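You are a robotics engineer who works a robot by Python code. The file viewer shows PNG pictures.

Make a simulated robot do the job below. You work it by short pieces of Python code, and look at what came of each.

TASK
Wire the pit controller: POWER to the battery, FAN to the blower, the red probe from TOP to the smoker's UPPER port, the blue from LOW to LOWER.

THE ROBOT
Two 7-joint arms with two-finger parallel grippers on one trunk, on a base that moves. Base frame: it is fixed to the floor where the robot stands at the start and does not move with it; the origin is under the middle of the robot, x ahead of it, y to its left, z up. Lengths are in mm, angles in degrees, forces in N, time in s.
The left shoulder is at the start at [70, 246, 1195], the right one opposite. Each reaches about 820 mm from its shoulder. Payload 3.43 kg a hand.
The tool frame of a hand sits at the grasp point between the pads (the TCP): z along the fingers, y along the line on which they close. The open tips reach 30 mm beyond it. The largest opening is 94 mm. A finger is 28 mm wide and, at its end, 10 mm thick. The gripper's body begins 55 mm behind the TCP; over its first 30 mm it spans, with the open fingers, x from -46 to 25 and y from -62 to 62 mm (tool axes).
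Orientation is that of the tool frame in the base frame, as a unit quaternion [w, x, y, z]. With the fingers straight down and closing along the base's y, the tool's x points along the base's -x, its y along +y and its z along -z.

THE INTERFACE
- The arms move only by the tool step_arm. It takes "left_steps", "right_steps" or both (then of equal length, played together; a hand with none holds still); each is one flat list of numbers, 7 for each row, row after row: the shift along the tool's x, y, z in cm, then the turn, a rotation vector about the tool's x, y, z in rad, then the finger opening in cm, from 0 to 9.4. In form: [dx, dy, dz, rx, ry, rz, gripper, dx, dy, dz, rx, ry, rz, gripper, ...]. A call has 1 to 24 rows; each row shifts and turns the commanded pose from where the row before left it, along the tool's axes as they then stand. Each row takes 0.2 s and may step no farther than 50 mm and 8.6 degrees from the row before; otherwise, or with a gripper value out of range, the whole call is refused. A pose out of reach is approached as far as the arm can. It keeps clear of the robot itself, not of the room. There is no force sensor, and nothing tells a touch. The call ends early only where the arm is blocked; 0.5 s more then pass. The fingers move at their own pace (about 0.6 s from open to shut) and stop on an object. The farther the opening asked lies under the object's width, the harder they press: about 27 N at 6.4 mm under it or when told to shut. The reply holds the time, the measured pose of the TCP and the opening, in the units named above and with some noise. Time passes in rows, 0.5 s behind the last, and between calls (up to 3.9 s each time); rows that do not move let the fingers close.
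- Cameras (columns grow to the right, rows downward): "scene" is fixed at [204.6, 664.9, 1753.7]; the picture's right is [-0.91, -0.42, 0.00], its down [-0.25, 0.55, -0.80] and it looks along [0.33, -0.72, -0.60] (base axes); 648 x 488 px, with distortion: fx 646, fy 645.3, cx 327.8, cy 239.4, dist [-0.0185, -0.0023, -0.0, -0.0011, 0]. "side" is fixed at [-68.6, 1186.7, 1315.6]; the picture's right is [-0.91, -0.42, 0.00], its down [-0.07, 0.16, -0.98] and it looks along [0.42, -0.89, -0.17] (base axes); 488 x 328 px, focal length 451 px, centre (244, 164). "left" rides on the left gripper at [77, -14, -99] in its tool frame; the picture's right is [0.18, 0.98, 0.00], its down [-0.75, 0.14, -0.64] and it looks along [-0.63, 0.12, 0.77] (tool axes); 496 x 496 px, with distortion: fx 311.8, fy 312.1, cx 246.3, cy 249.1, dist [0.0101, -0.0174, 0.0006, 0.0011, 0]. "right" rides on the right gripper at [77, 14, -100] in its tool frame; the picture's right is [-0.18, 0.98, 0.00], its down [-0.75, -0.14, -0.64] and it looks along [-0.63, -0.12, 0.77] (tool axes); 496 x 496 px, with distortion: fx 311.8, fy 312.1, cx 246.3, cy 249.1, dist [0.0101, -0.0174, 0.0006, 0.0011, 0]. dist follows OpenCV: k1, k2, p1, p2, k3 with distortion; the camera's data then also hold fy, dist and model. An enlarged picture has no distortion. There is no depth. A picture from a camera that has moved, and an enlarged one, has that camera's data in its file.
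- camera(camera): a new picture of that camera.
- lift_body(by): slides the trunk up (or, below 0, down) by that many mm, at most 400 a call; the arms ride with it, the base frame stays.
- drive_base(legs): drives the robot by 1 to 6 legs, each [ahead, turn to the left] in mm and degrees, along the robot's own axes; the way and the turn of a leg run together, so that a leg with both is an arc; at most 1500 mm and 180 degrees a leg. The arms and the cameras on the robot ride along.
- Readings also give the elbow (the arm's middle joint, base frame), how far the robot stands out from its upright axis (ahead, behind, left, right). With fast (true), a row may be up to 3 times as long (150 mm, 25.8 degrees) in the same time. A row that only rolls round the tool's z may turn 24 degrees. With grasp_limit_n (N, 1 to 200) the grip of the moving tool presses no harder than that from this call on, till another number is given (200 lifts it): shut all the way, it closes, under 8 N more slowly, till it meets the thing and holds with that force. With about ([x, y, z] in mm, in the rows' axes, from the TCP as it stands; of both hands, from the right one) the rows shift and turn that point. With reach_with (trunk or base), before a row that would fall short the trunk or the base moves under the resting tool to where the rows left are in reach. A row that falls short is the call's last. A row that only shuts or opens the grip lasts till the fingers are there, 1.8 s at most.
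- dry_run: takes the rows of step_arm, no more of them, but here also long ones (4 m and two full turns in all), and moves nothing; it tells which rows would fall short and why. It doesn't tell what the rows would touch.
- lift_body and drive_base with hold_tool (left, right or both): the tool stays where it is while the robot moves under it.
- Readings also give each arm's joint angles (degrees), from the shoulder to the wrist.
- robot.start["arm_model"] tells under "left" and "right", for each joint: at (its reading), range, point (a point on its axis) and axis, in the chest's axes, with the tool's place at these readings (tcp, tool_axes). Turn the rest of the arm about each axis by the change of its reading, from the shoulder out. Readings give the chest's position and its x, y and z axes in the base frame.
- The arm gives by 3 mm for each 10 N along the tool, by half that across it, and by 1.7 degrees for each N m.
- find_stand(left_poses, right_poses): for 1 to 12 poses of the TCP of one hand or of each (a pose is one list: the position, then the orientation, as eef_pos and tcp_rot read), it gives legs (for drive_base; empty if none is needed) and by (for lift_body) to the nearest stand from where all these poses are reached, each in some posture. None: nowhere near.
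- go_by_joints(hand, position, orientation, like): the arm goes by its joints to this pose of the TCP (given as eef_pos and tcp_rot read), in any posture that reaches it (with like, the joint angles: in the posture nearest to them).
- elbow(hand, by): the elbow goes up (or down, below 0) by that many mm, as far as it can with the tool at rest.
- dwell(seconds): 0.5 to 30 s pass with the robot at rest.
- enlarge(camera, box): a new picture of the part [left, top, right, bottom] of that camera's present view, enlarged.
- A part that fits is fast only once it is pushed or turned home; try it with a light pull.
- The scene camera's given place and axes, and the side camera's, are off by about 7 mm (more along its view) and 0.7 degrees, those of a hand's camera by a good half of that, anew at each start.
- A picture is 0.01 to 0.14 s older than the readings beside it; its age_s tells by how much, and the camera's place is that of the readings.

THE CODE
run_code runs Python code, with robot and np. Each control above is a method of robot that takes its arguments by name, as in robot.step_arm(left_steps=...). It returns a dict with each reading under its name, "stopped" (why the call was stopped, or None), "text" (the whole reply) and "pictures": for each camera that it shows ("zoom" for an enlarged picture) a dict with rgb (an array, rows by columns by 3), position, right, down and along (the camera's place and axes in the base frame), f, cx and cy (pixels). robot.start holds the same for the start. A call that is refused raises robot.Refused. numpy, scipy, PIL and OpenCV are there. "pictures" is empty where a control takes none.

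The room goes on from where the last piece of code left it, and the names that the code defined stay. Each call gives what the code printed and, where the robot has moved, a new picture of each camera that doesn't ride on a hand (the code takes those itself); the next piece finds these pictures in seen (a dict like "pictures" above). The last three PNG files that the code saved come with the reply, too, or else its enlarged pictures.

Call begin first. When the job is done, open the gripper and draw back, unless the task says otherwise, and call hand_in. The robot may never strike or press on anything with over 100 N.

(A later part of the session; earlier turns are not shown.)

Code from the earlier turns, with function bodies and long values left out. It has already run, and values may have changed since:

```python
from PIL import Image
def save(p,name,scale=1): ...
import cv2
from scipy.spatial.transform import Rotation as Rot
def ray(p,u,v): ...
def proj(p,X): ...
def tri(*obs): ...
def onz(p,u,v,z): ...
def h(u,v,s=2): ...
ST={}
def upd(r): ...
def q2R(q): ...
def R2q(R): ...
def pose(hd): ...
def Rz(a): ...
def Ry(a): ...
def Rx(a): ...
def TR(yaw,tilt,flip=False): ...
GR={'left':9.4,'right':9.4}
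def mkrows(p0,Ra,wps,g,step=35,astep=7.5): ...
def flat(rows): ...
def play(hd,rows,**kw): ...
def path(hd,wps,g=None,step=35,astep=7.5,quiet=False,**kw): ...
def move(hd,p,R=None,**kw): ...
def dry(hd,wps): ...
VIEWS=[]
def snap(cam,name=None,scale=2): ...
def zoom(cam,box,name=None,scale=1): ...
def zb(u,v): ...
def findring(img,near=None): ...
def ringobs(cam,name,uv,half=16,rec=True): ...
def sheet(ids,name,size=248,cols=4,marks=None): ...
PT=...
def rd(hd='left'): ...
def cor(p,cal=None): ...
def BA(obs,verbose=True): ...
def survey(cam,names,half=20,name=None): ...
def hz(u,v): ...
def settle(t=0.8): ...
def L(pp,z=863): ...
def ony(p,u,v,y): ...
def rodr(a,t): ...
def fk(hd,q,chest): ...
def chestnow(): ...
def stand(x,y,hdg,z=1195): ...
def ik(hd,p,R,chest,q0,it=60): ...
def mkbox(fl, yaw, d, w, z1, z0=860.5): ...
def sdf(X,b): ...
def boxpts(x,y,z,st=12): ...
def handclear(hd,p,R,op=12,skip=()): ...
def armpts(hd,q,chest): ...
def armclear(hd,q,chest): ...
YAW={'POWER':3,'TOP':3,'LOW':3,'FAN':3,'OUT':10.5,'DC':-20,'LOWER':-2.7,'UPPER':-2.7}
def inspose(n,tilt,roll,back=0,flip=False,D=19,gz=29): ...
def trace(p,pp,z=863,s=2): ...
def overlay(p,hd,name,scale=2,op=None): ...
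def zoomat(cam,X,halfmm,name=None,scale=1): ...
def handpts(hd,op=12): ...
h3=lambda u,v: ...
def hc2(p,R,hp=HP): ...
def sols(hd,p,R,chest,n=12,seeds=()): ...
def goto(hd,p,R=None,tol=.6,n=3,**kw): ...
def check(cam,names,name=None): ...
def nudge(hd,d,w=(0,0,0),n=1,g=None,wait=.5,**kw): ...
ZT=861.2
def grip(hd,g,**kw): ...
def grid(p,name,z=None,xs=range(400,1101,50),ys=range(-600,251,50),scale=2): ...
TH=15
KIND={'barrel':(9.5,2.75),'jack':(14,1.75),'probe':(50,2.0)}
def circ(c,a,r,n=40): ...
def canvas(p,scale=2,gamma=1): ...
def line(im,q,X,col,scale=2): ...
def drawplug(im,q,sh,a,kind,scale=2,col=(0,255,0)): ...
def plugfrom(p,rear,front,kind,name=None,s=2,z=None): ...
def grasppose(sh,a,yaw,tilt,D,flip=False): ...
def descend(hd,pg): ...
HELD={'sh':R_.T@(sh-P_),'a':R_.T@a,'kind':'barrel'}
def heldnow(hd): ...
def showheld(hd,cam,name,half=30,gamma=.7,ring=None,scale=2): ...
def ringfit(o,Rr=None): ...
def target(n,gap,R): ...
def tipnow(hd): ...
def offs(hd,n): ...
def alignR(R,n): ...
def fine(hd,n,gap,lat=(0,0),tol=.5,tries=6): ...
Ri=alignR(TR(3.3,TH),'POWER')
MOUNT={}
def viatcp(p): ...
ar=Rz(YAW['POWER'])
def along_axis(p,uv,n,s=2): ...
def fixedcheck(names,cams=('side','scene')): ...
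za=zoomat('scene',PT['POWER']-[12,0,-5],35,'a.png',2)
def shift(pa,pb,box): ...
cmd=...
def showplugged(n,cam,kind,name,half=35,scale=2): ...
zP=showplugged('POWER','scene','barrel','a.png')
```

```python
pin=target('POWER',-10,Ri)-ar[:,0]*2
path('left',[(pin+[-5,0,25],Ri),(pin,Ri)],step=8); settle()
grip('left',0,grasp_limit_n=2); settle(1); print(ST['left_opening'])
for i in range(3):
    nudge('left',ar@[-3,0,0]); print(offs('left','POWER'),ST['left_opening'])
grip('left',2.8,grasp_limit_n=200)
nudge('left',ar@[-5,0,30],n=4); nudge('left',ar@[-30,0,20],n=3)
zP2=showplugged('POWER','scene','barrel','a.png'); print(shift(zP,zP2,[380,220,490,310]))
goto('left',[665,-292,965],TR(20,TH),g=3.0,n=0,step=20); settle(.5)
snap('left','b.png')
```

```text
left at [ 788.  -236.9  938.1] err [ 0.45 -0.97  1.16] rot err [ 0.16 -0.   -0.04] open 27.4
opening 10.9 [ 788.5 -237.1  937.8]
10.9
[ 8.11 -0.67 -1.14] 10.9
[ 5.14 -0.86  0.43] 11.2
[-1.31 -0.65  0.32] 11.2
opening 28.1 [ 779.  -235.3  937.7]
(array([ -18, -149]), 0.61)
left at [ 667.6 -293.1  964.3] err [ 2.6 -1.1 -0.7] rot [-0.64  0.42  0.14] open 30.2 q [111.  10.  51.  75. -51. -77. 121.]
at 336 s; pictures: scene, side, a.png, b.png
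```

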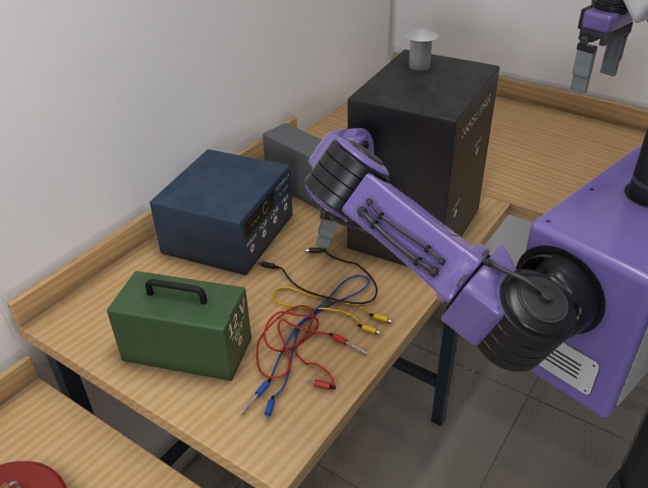

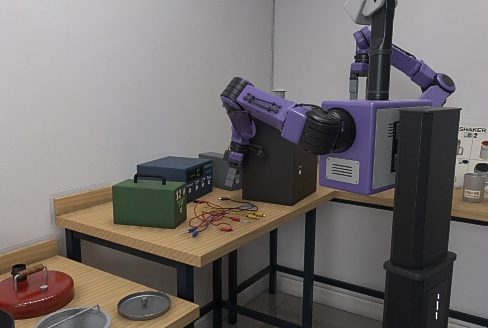

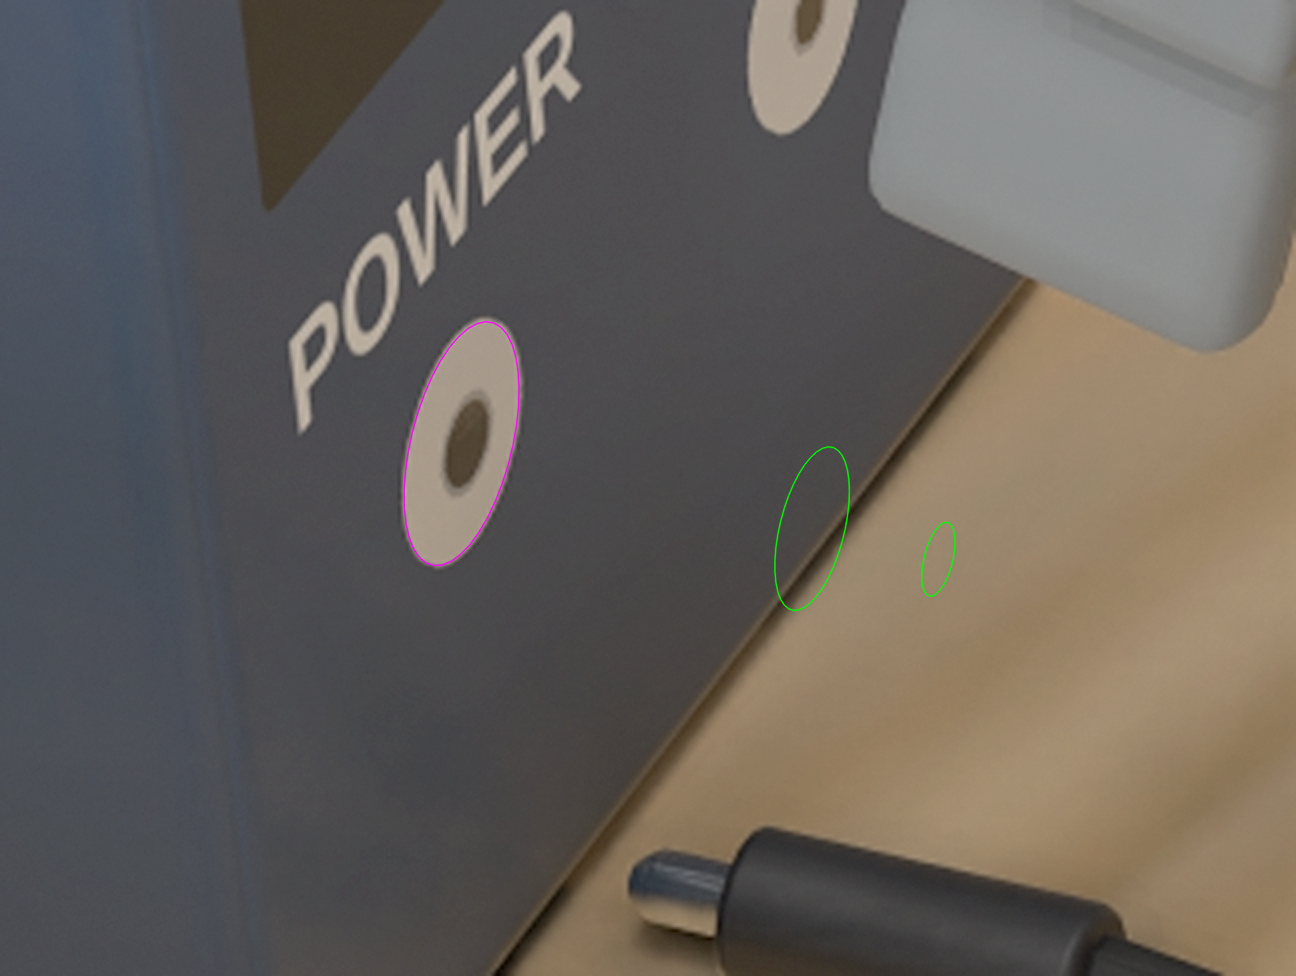

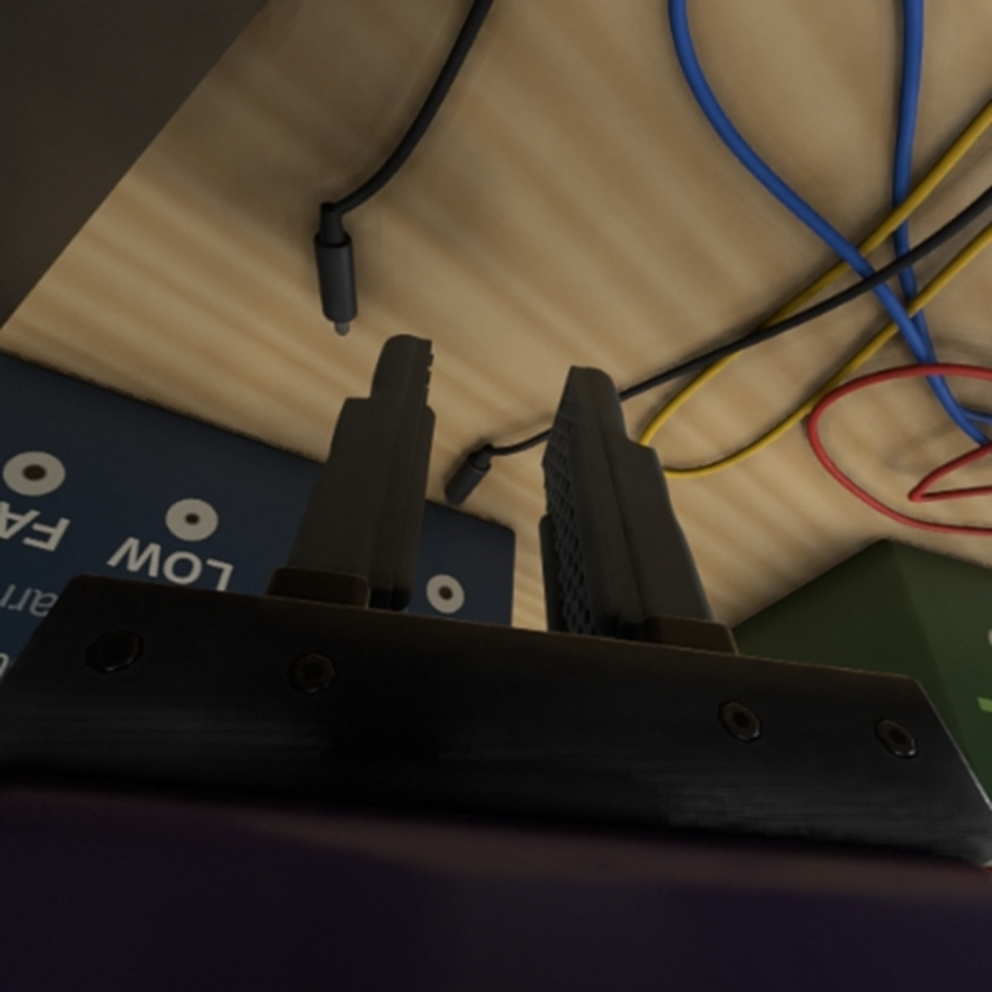

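```python
print('now',hc2(*pose('left'),handpts('left',30)))
_path=path
def pathclear(hd,wps,op=None):
    p,R=pose(hd); hp=handpts(hd,max(ST[hd+'_opening'],GR[hd]*10) if op is None else op); worst={}
    for p1,R1 in wps:
        p1=np.array(p1,float); R1=R if R1 is None else R1; rv=Rot.from_matrix(R.T@R1).as_rotvec()
        n=max(1,int(np.linalg.norm(p1-p)/12),int(np.degrees(np.linalg.norm(rv))/5))
        for t in np.linspace(0,1,n+1)[1:]:
            for k,v in hc2(p+(p1-p)*t,R@Rot.from_rotvec(rv*t).as_matrix(),hp).items():
                if k not in worst or v<worst[k]: worst[k]=v
        p,R=p1,R1
    return worst
def path(hd,wps,g=None,margin=8,**kw):
    if g is not None: GR[hd]=g
    w=pathclear(hd,wps); bad={k:v for k,v in w.items() if v[0]<(margin if k!='finger' else min(margin,-1.5))}
    if bad: raise RuntimeError(f'too close {bad}')
    return _path(hd,wps,**kw)
nudge('left',[10,25,10],n=3)
goto('left',[755,-232,960],TR(0,TH),g=3.0,n=0,step=20); settle(.5)
zB=zoomat('left',[778,-232,867],40,'a.png',2)
```

```text
now {'finger': (41.0, 'smoker'), 'body': (13.0, 'smoker'), 'neck': (28.5, 'smoker'), 'cam': (0.7, 'smoker'), 'wrist': (7.5, 'smoker')}
left at [ 755.  -233.   960.8] err [ 0.  -1.   0.8] rot [0.08 0.3  0.24] open 30.2 q [105.  21.  55.  67. -58. -74.  86.]
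at 341 s; pictures: scene, side, a.png
```

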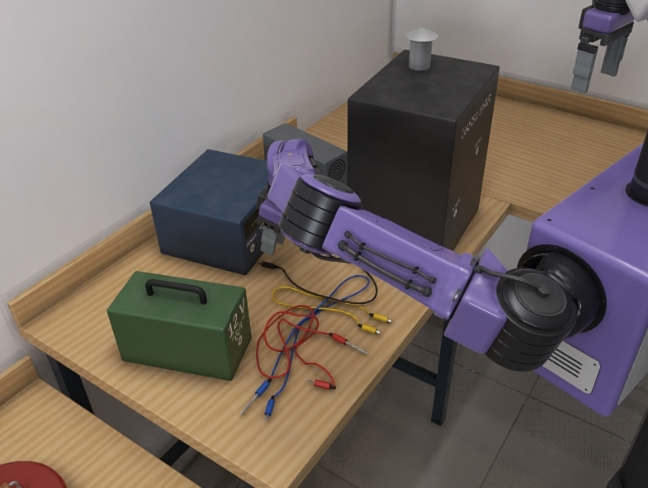

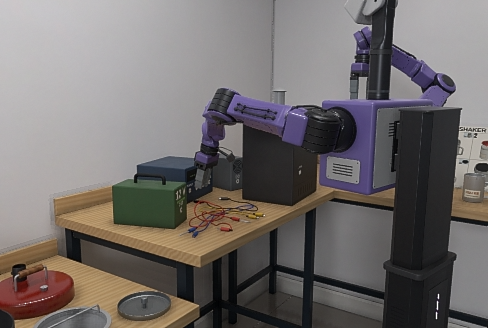

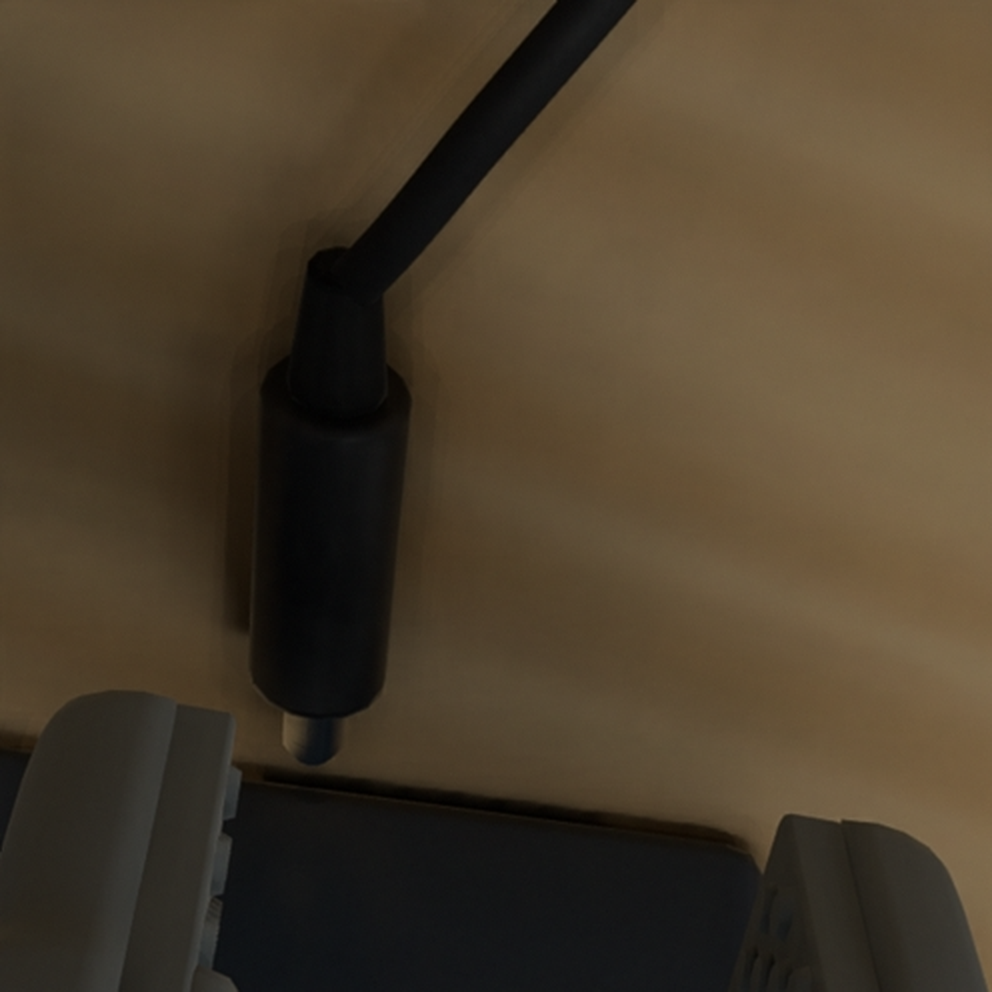

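```python
def cpose(hd):
    p=robot.camera(camera=hd)['pictures'][hd]; c,M=MOUNT[hd]
    Rc=np.stack([p['right'],p['down'],p['along']],1); U,_,Vt=np.linalg.svd(Rc); R=U@Vt@M.T
    return np.array(p['position'])-R@c,R
def heldnow(hd):
    P_,R_=cpose(hd); a=R_@HELD['a']; return P_+R_@HELD['sh'],a/np.linalg.norm(a)
YOFF={'left':-1.5,'right':0}
def pick(hd,sh,a,yaw,tilt,D,kind,flip=False,op=2.6,margin=4):
    pg,Rg=grasppose(sh,a,yaw,tilt,D,flip); pg=pg-Rg[:,1]*YOFF[hd]
    goto(hd,pg+[0,0,16],Rg,g=op,n=1,tol=1.2,step=15,margin=margin)
    nudge(hd,pg+[0,0,3]-pose(hd)[0],n=3)
    nudge(hd,(pg-pose(hd)[0])*[.6,.6,1]+[0,0,-1.5],n=2); print('down',pose(hd)[0]-pg)
    if (pose(hd)[0]-pg)[2]>-.5: nudge(hd,[0,0,-1.2]); print('down',pose(hd)[0]-pg)
    grip(hd,0,grasp_limit_n=200)
    P_,R_=cpose(hd); HELD.update({'sh':R_.T@(sh-P_),'a':R_.T@a,'kind':kind}); HELD['sh'][1]=YOFF[hd]; HELD['a'][1]=0; print(HELD)
sh,a,yaw=plugfrom(zB,(336,392),(317,672),'barrel','c.png')
pg,Rg=grasppose(sh,a,yaw,TH,16); print(hc2(pg,Rg,handpts('left',26)))
```

```text
shoulder [ 798.9  -243.86  867.2 ] yaw 4.5 len 27.4
{'finger': (0.9, 'table'), 'body': (7.6, 'ctl'), 'neck': (32.1, 'ctl'), 'cam': (84.6, 'smoker'), 'wrist': (59.9, 'ctl')}
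at 341 s; pictures: c.png
```

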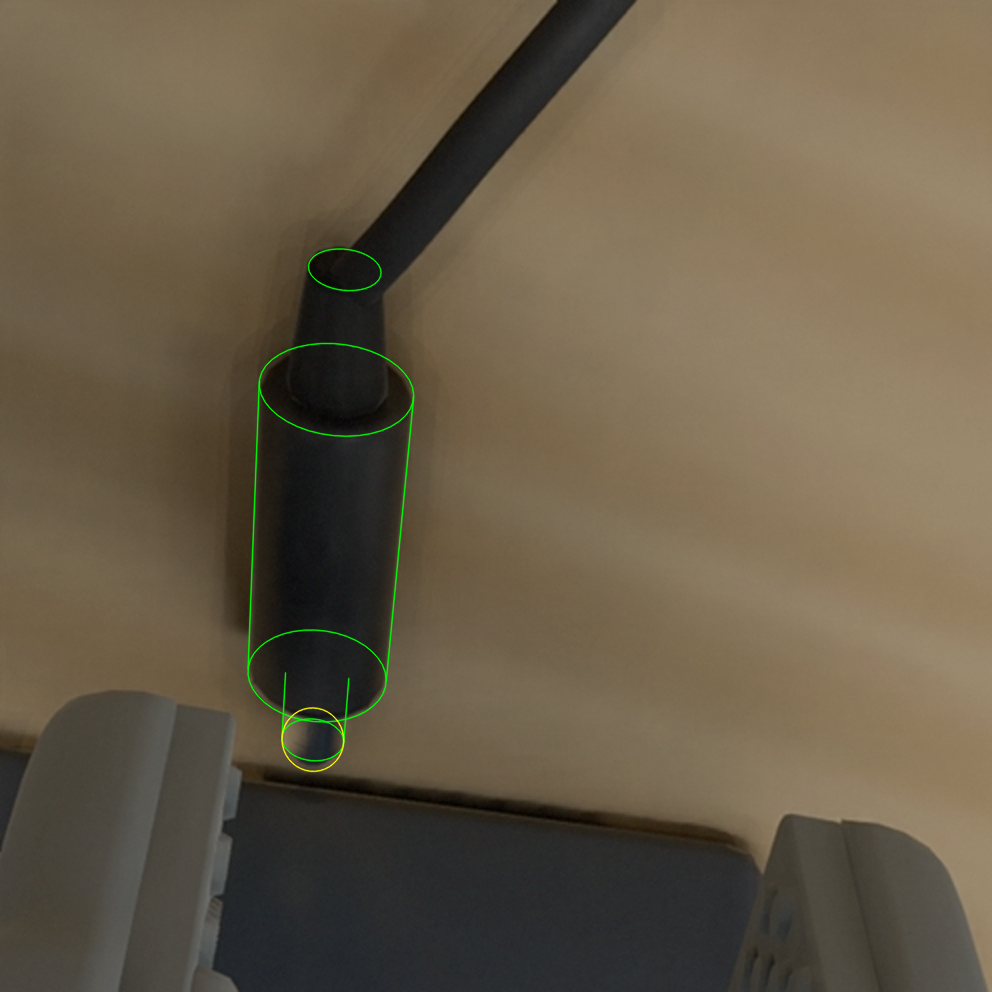

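```python
pick('left',sh,a,yaw,TH,17,'barrel')
nudge('left',[-25,3,25],n=4)
Ri=alignR(TR(3.3,TH),'POWER')
move('left',target('POWER',12,Ri),Ri,step=6); settle(); fine('left','POWER',5,tries=4)
ob=check('left',['TOP'])
showheld('left','left','a.png',ring='POWER'); zq=showheld('left','scene','b.png',35,ring='POWER')
```

```text
left at [ 772.4 -244.3  909.2] err [-1.69 -0.   -0.8 ] rot [-0.06 -0.08  0.37] open 26.3 q [ 97.  14.  53.  54. -57. -70.  86.]
down [-0.09 -0.8  -0.4 ]
down [ 1.01  0.8  -1.4 ]
opening 10.6 [ 774.  -244.6  892. ]
{'sh': array([-16.88,  -1.5 ,  31.9 ]), 'a': array([-0.97,  0.  ,  0.26]), 'kind': 'barrel'}
left at [ 766.6 -236.4  939. ] err [0.72 0.48 0.79] rot err [ 0.13 -0.12  0.07] open 10.6
offset (along,left,up) [-5.24 -0.53 -0.57] tries 3
view 213 [('TOP', [-18.0, 3.0])]
    TOP miss mm [ 0.1  -1.14  0.51]
at 357 s; pictures: scene, side, a.png, b.png
```

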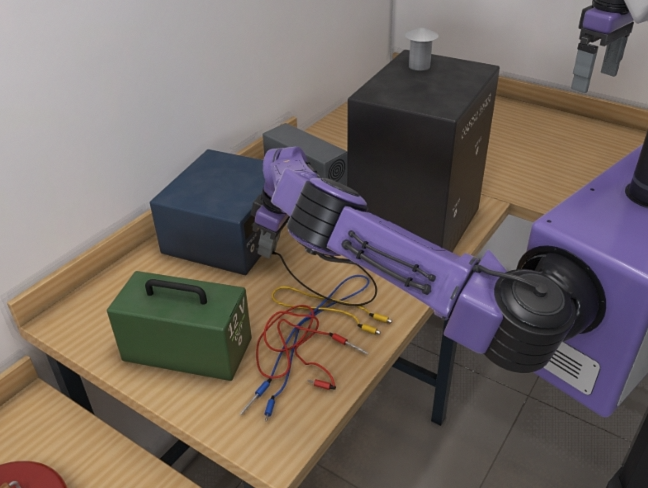

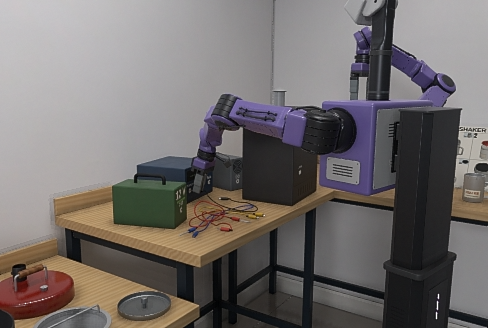

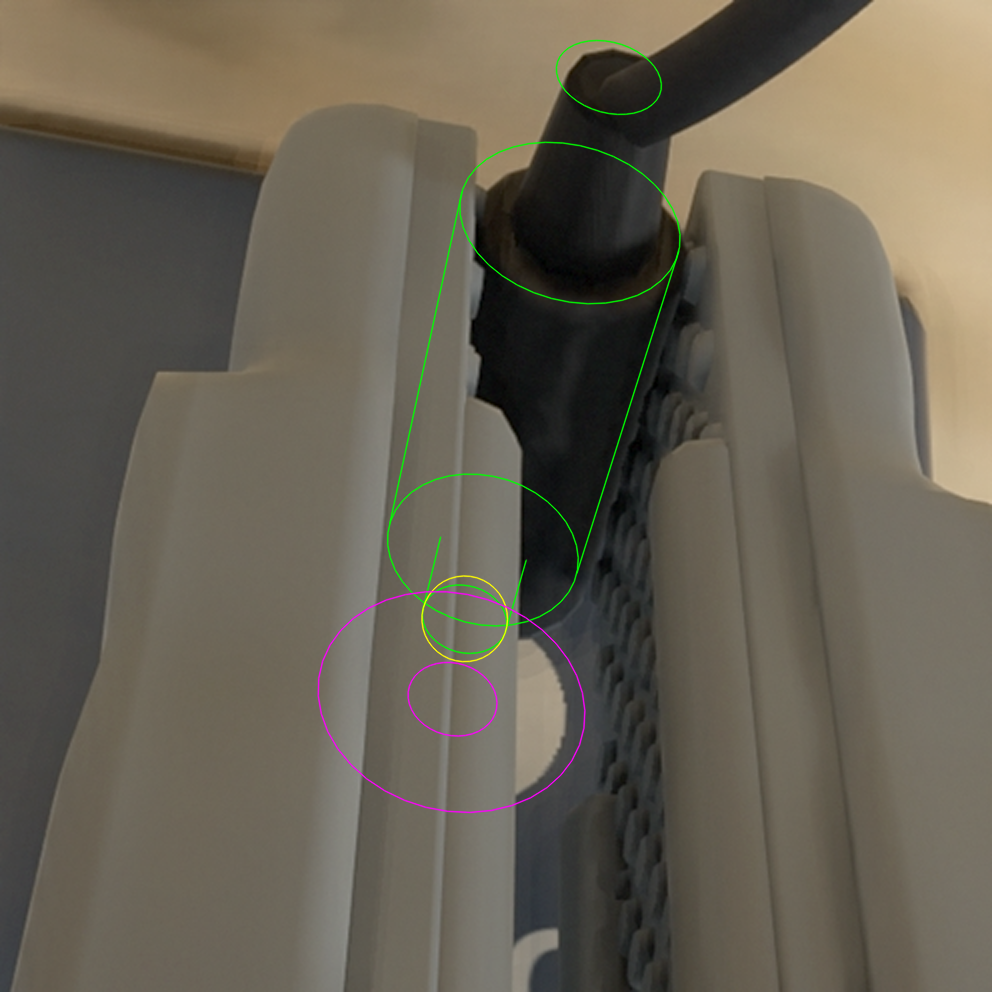

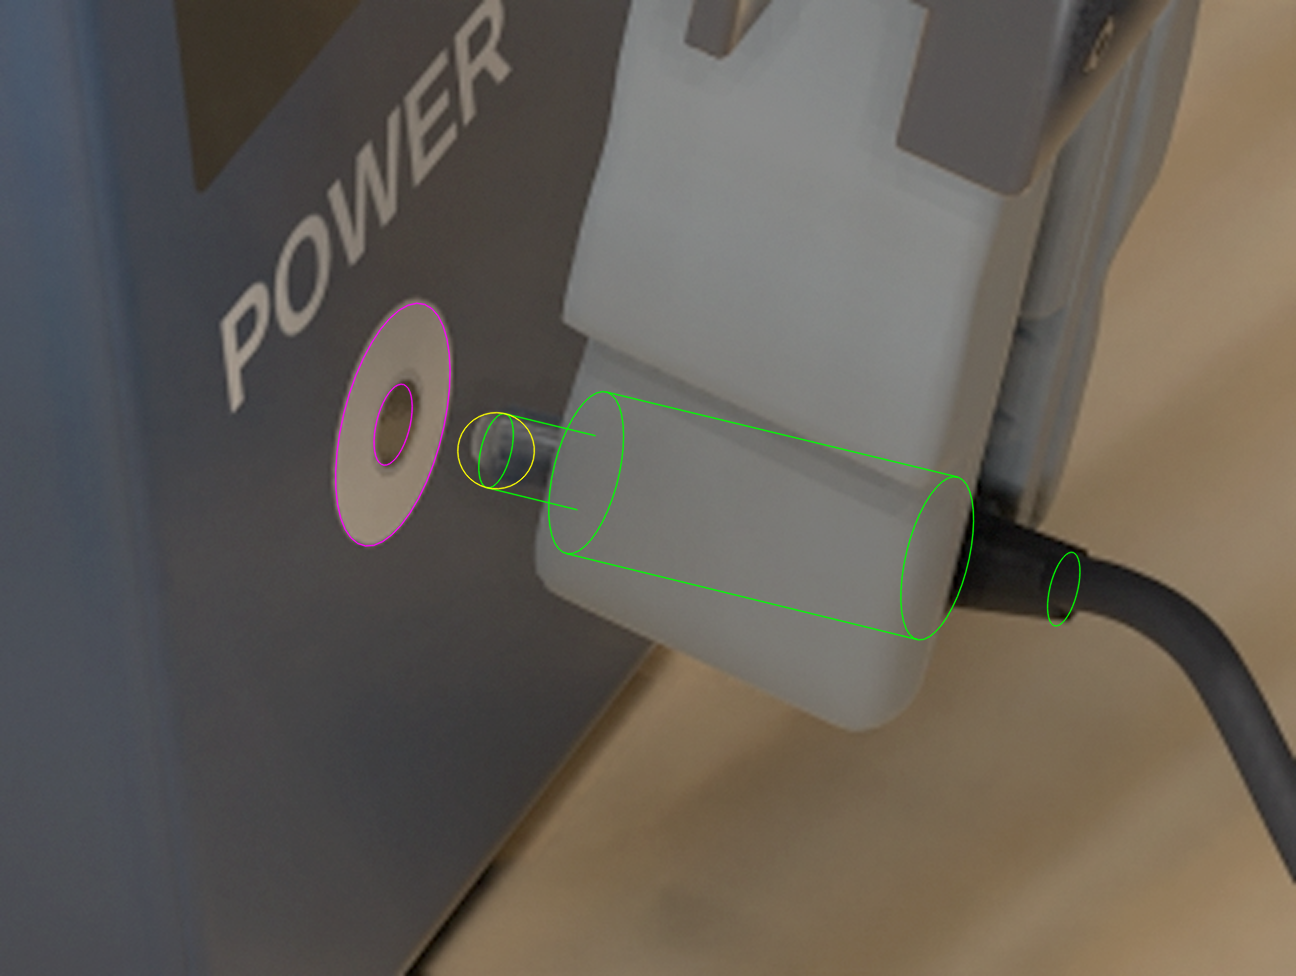

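```python
def toffs(hd,n):
    P_,R_=pose(hd); a=R_@HELD['a']; return (P_+R_@HELD['sh']+a*KIND[HELD['kind']][0]-PT[n])@Rz(YAW[n])
PUSH={}
def push(hd,n,step=2.5,maxlag=8,homelag=6,start=True,upto=99):
    ar=Rz(YAW[n]); L=KIND[HELD['kind']][0]
    if start: PUSH['cmd']=(toffs(hd,n)[0]+offs(hd,n)[0])/2
    for i in range(60):
        nudge(hd,ar@[step,0,0]); PUSH['cmd']+=step; e=toffs(hd,n); e2=offs(hd,n); d=(e[0]+e2[0])/2; lag=PUSH['cmd']-d
        print('cmd %.1f depth %.1f lag %.1f'%(PUSH['cmd'],d,lag),e,e2,ST[hd+'_opening'])
        if lag>maxlag or (d>L-1 and lag>homelag) or d>L+3 or d>upto: break
    PUSH['lag']=lag
HELD['sh'][1]=-1.0
fine('left','POWER',3.5,lat=(-1.0,0),tries=4)
push('left','POWER')
zoomat('scene',PT['POWER']-[12,0,-5],35,'a.png',2); print(shift(za,VIEWS[-1],[450,265,525,335]))
```

```text
offset (along,left,up) [-5.1  -0.92  0.34] tries 3
cmd -2.2 depth -0.3 lag -1.9 [ 0.23 -2.29 -0.64] [-0.86 -0.82 -0.21] 10.6
cmd 0.3 depth 1.1 lag -0.8 [ 0.63 -0.71  0.56] [1.53 0.46 0.37] 10.6
cmd 2.8 depth 3.6 lag -0.8 [ 3.62 -0.02 -2.1 ] [ 3.58  0.19 -2.7 ] 10.6
cmd 5.3 depth 4.6 lag 0.7 [ 4.78 -0.55 -1.14] [ 4.37 -0.69 -1.2 ] 10.6
cmd 7.8 depth 6.4 lag 1.4 [ 6.68  0.2  -1.61] [ 6.07 -0.67 -2.18] 10.6
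cmd 10.3 depth 6.8 lag 3.5 [ 7.36 -0.64 -2.22] [ 6.21 -0.64 -1.09] 10.6
cmd 12.8 depth 10.7 lag 2.2 [10.99  0.45 -1.65] [10.31 -0.43 -2.69] 10.6
cmd 15.3 depth 11.0 lag 4.3 [10.84 -0.5  -2.25] [11.21 -0.5  -1.62] 10.6
cmd 17.8 depth 11.0 lag 6.8 [10.87 -0.45 -2.26] [11.11 -0.35 -1.94] 10.6
(array([-9, -2]), 0.79)
at 371 s; pictures: scene, side, a.png
```

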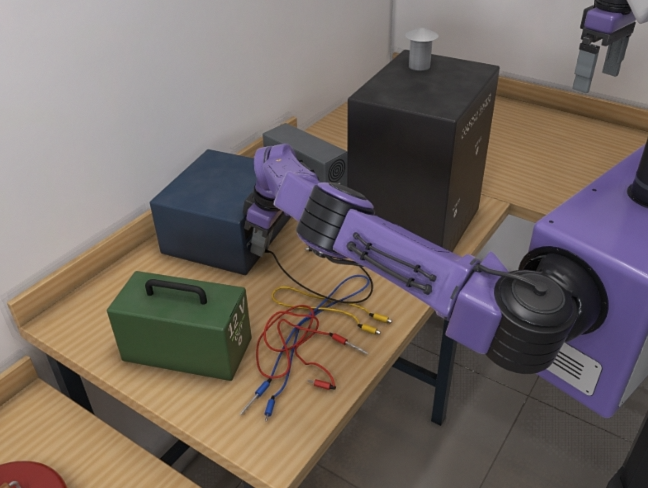

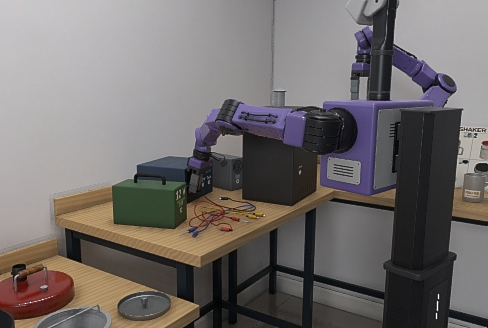

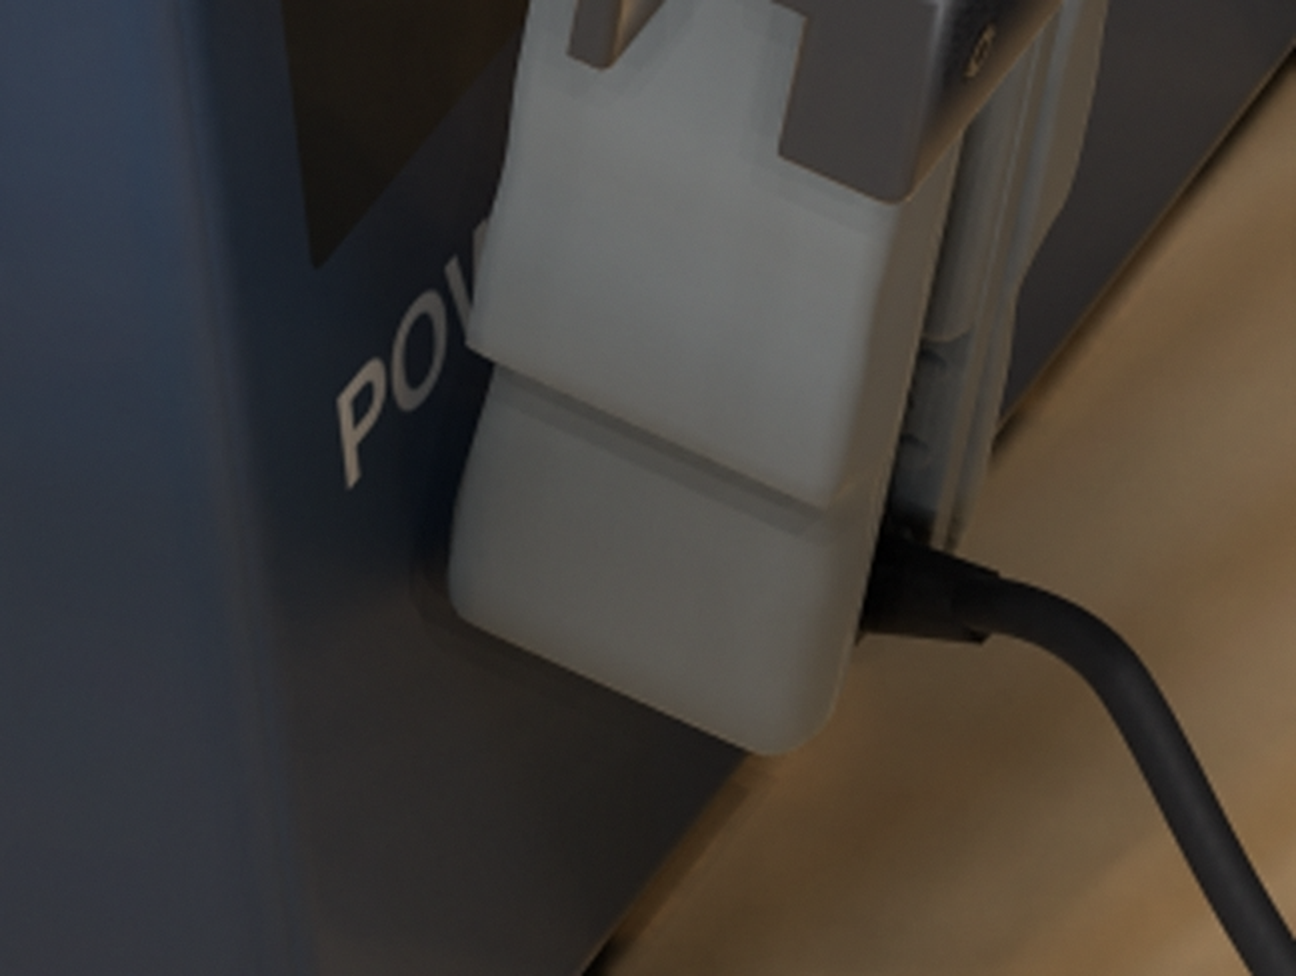

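```python
def release(hd,n,op=2.6,up=(-12,0,30)):
    ar=Rz(YAW[n]); nudge(hd,ar@[-(PUSH['lag']-1.5),0,0],n=2); print(toffs(hd,n))
    grip(hd,op); nudge(hd,ar@np.array(up,float),n=4)
release('left','POWER'); nudge('left',ar@[-30,0,25],n=3)
zP=showplugged('POWER','scene','barrel','a.png')
goto('left',[690,-290,1000],TR(-10,TH),g=3.0,n=0,step=20); settle(.5)
zA=zoomat('left',[712,-325,867],45,'b.png',2); snap('left','c.png')
fixedcheck(['LOWER','UPPER','FAN'],['side'])
```

```text
[10.89 -0.5  -2.28]
opening 25.8 [ 791.5 -237.7  938.1]
left at [ 688.2 -289.   999.8] err [-1.8  1.  -0.2] rot [ 0.16 -0.12 -0.04] open 30.0 q [112.  17.  56.  77. -55. -75.  88.]
LOWER side miss [0.19 0.04 0.11]
FAN side miss [0.1  0.03 0.09]
at 379 s; pictures: scene, side, a.png, b.png, c.png
```

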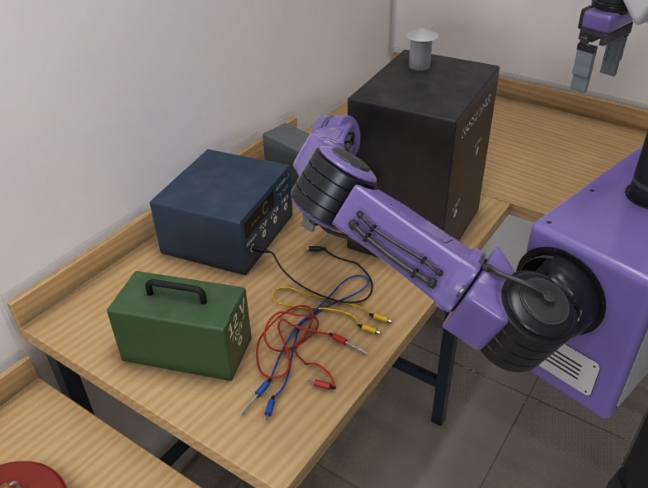

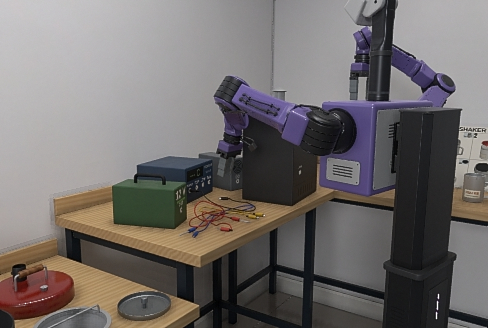

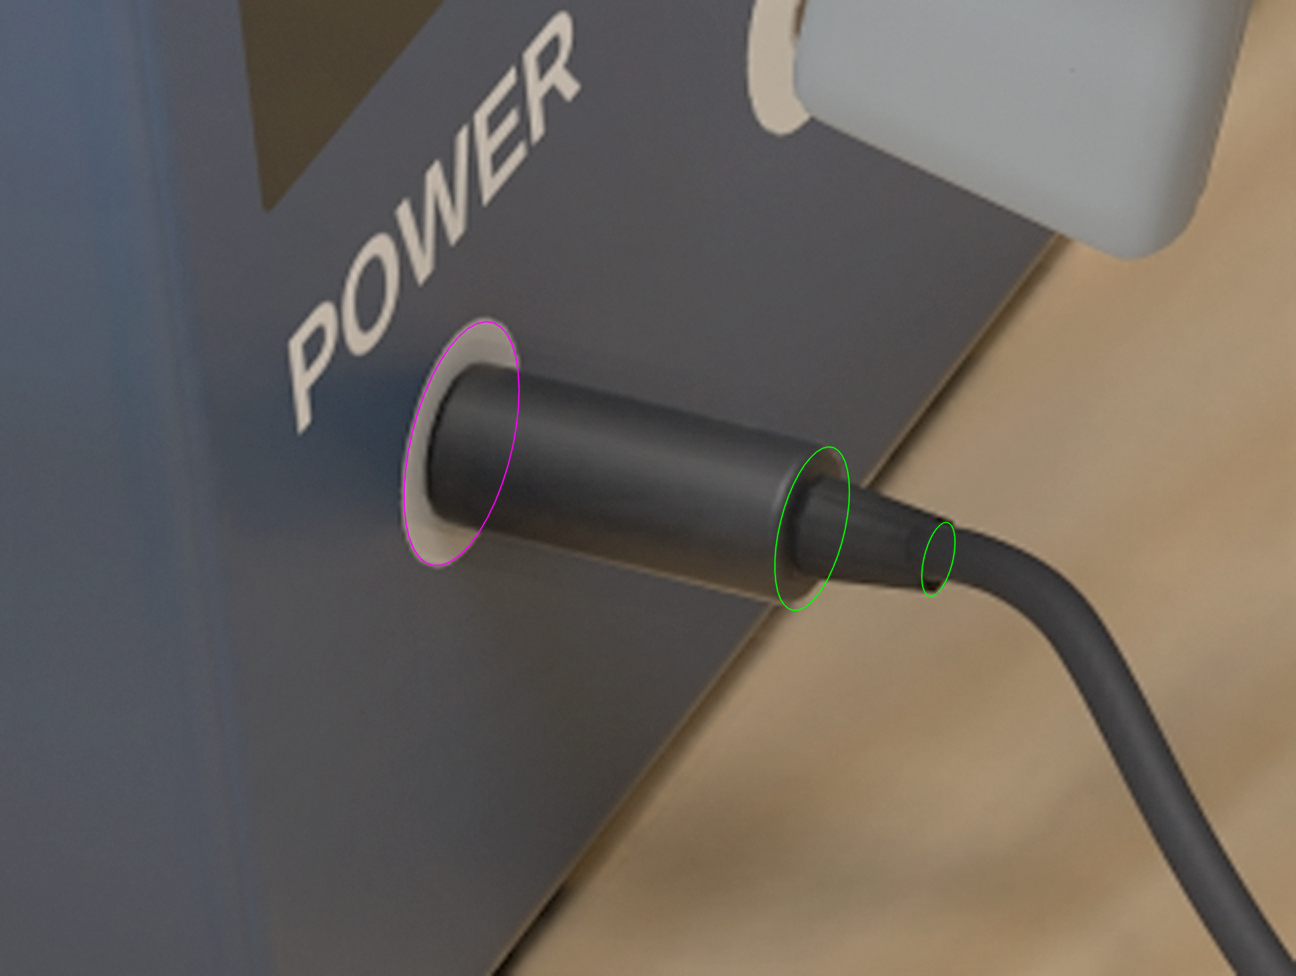

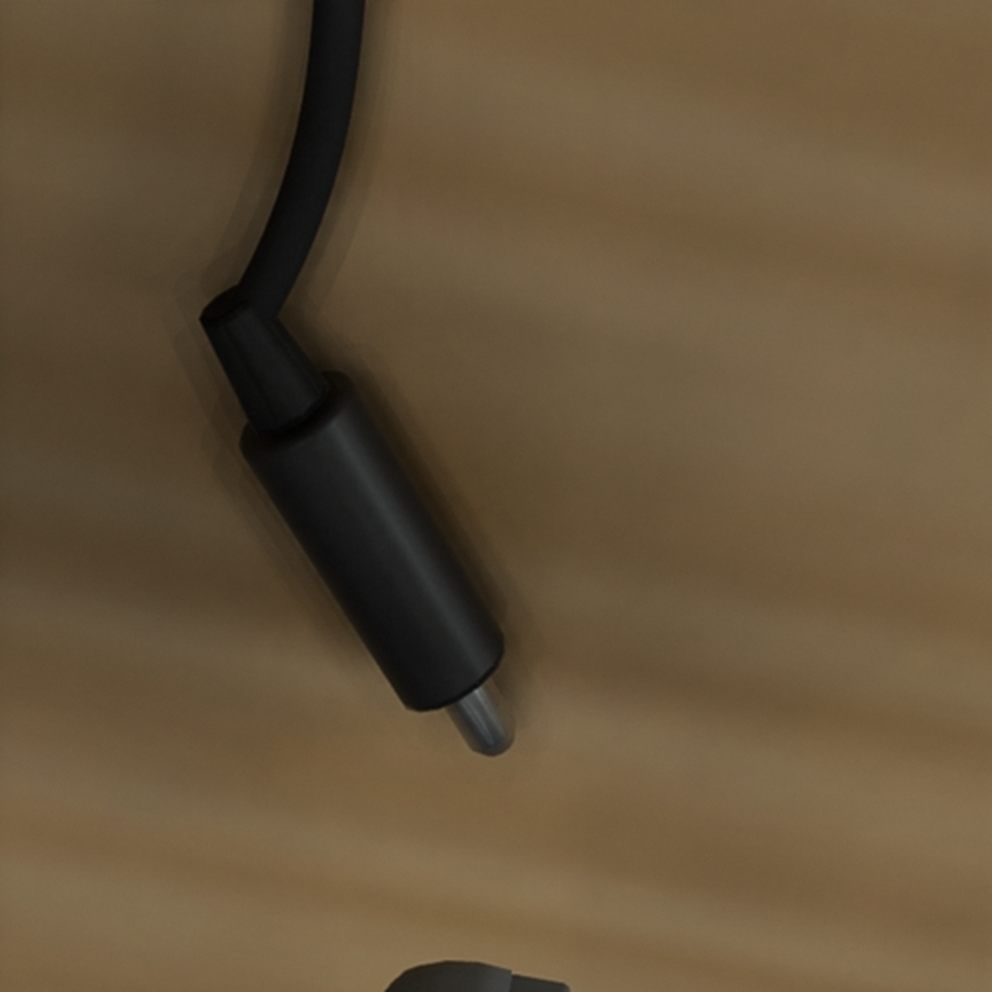

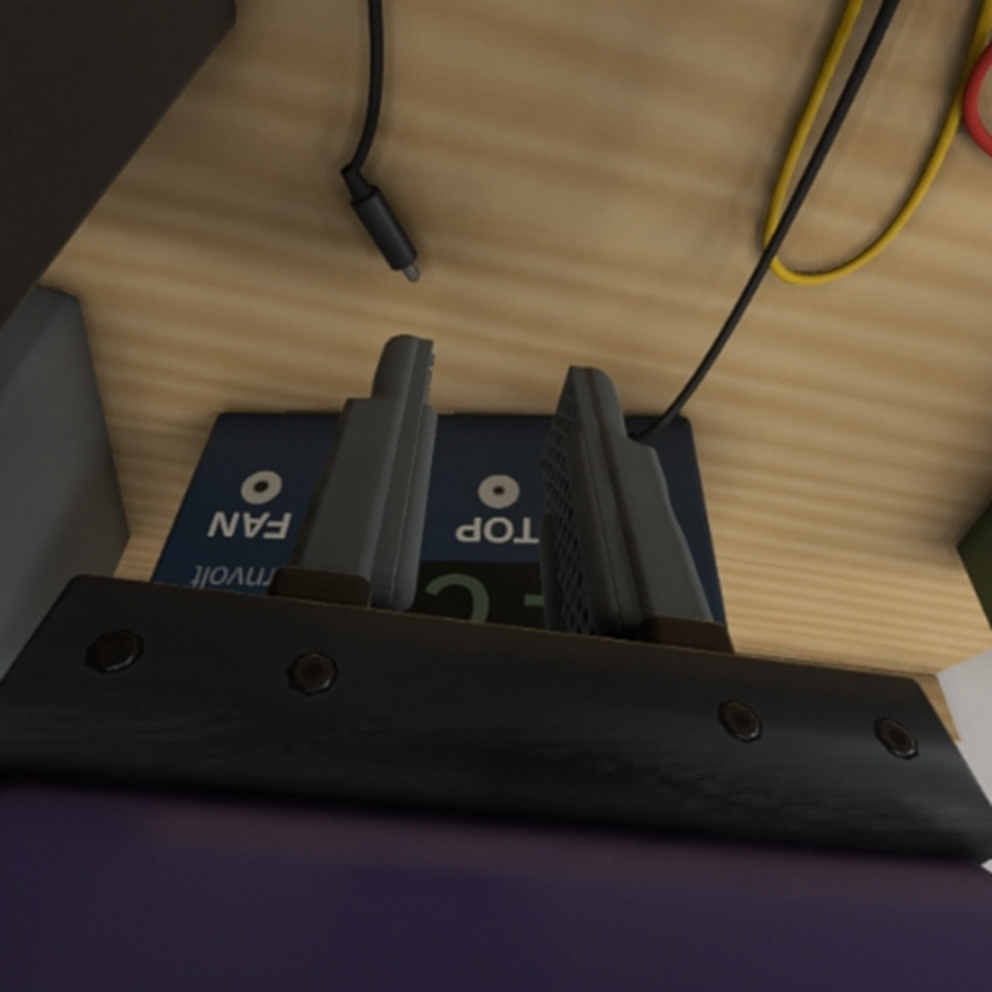

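```python
sh,a,yaw=plugfrom(zA,(296,414),(452,668),'barrel')
cen=sh-14*a
Rv=TR(0,0); pg=np.array([cen[0],cen[1]+1.5,ZT+31.5]); print(hc2(pg,Rv,handpts('left',38)))
def armnow(hd): return armclear(hd,ST[hd+'_joint angles'],chestnow())
q=ik('left',pg,Rv,chestnow(),ST['left_joint angles']); print(q,armclear('left',q,chestnow()),armnow('left'))
```

```text
shoulder [ 729.9  -330.73  867.2 ] yaw 24.6 len 27.2
{'finger': (2.2, 'table'), 'body': (38.5, 'smoker'), 'neck': (37.8, 'smoker'), 'cam': (3.3, 'smoker'), 'wrist': (18.2, 'smoker')}
Traceback (most recent call last):
  File "code64", line 6, in <module>
    q=ik('left',pg,Rv,chestnow(),ST['left_joint angles']); print(q,armclear('left',q,chestnow()),armnow('left'))
                                                                   ~~~~~~~~^^^^^^^^^^^^^^^^^^^^^
  File "code17", line 65, in armclear
    X,r=armpts(hd,q,chest); return min((round(float((sdf(X,b)-r).min()),1),n) for n,b in OB.items())
        ~~~~~~^^^^^^^^^^^^
  File "code17", line 60, in armpts
    pp,RR,P,Ax=fk(hd,q,chest)
               ~~^^^^^^^^^^^^
  File "code17", line 13, in fk
    Ri=rodr(m['ax'][i],np.radians(q[i]-m['at'][i]))
                                  ~^^^
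TypeError: 'NoneType' object is not subscriptable
at 379 s; pictures: none, as the robot has not moved
```

```python
cA=cor(VIEWS[[v['id'] for v in VIEWS if v['cam']=='left' and v['f']<320][-1]])
for uv in[(352,172),(366,145),(375,110),(377,70),(375,20)]: print(onz(cA,*h(*uv),ZT+3))
g=onz(cA,*h(373,115),ZT+3)
Rg=TR(-22,18); tip=g+Rz(-22)@[7,0,0]; tip[2]=ZT+14*np.sin(np.radians(18))+.3; pg=tip-30*Rg[:,2]
print(pg,hc2(pg,Rg,handpts('left',30)))
q=ik('left',pg,Rg,chestnow(),ST['left_joint angles']); print(q,q is not None and armclear('left',q,chestnow()))
```

```text
[ 698.1  -346.05  864.2 ]
[ 688.92 -339.81  864.2 ]
[ 678.04 -335.29  864.2 ]
[ 666.74 -333.12  864.2 ]
[ 653.98 -331.99  864.2 ]
[ 677.44 -335.3   894.36] {'finger': (1.0, 'table'), 'body': (-6.4, 'smoker'), 'neck': (14.2, 'smoker'), 'cam': (45.3, 'smoker'), 'wrist': (3.1, 'smoker')}
[ 99.19   9.35  54.75  69.19 -68.48 -61.9   78.31] (7.2, 'smoker')
at 379 s; pictures: none, as the robot has not moved
```

```python
Rs=Rx(-22)@TR(0,0); t0=np.array([714,-366,ZT+5.5]); t1=np.array([714,-300,ZT+5.5])
p0=t0-30*Rs[:,2]; p1=t1-30*Rs[:,2]
print(hc2(p0,Rs,handpts('left',0)),hc2(p0+[0,0,30],Rs,handpts('left',0)))
q=ik('left',p0,Rs,chestnow(),ST['left_joint angles']); print(q,q is not None and armclear('left',q,chestnow()))
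dry('left',[(p1+[0,0,40],Rs),(p0+[0,0,30],Rs),(p0,Rs),(p1,Rs)])
```

```text
{'finger': (2.5, 'table'), 'body': (35.3, 'smoker'), 'neck': (49.7, 'smoker'), 'cam': (23.4, 'smoker'), 'wrist': (52.4, 'smoker')} {'finger': (32.5, 'table'), 'body': (35.3, 'smoker'), 'neck': (49.7, 'smoker'), 'cam': (23.4, 'smoker'), 'wrist': (52.4, 'smoker')}
[ 87.2    9.92  68.86  45.65 -44.52 -64.35  67.77] (49.4, 'smoker')
every row is in reach
at 379 s; pictures: scene, side
```

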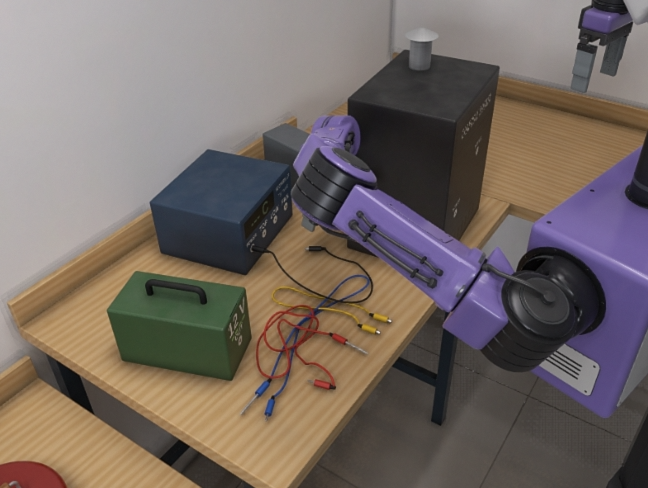

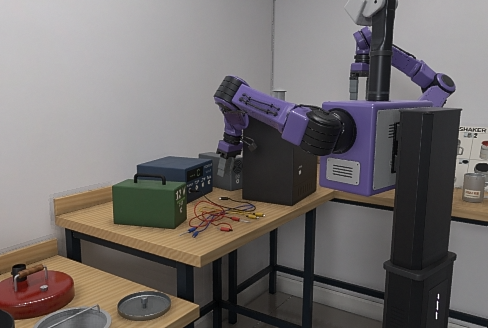

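```python
path('left',[(p1+[0,0,50],Rs),(p0+[0,0,30],Rs)],g=0.2,step=15,astep=4); settle()
path('left',[(p0,Rs)],step=6); settle()
nudge('left',p1-p0,n=14); nudge('left',[0,-6,0],n=1); nudge('left',[0,0,50],n=5)
goto('left',[690,-275,975],TR(0,TH),g=3.0,n=0,step=15,astep=4); settle(.5)
zA=zoomat('left',[714,-280,867],45,'b.png',2); snap('left','c.png')
```

```text
left at [ 716.  -354.4  923.5] err [ 2.    0.36 -1.02] rot err [ 0.21  0.29 -0.29] open 1.5
left at [ 712.2 -355.5  895.4] err [-1.8  -0.74  0.88] rot err [-0.01 -0.11  0.02] open 1.5
left at [ 689.4 -274.1  977. ] err [-0.6  0.9  2. ] rot [-0.24 -0.17  0.08] open 30.4 q [118.  12.  43.  78. -49. -66.  93.]
at 395 s; pictures: scene, side, b.png, c.png
```

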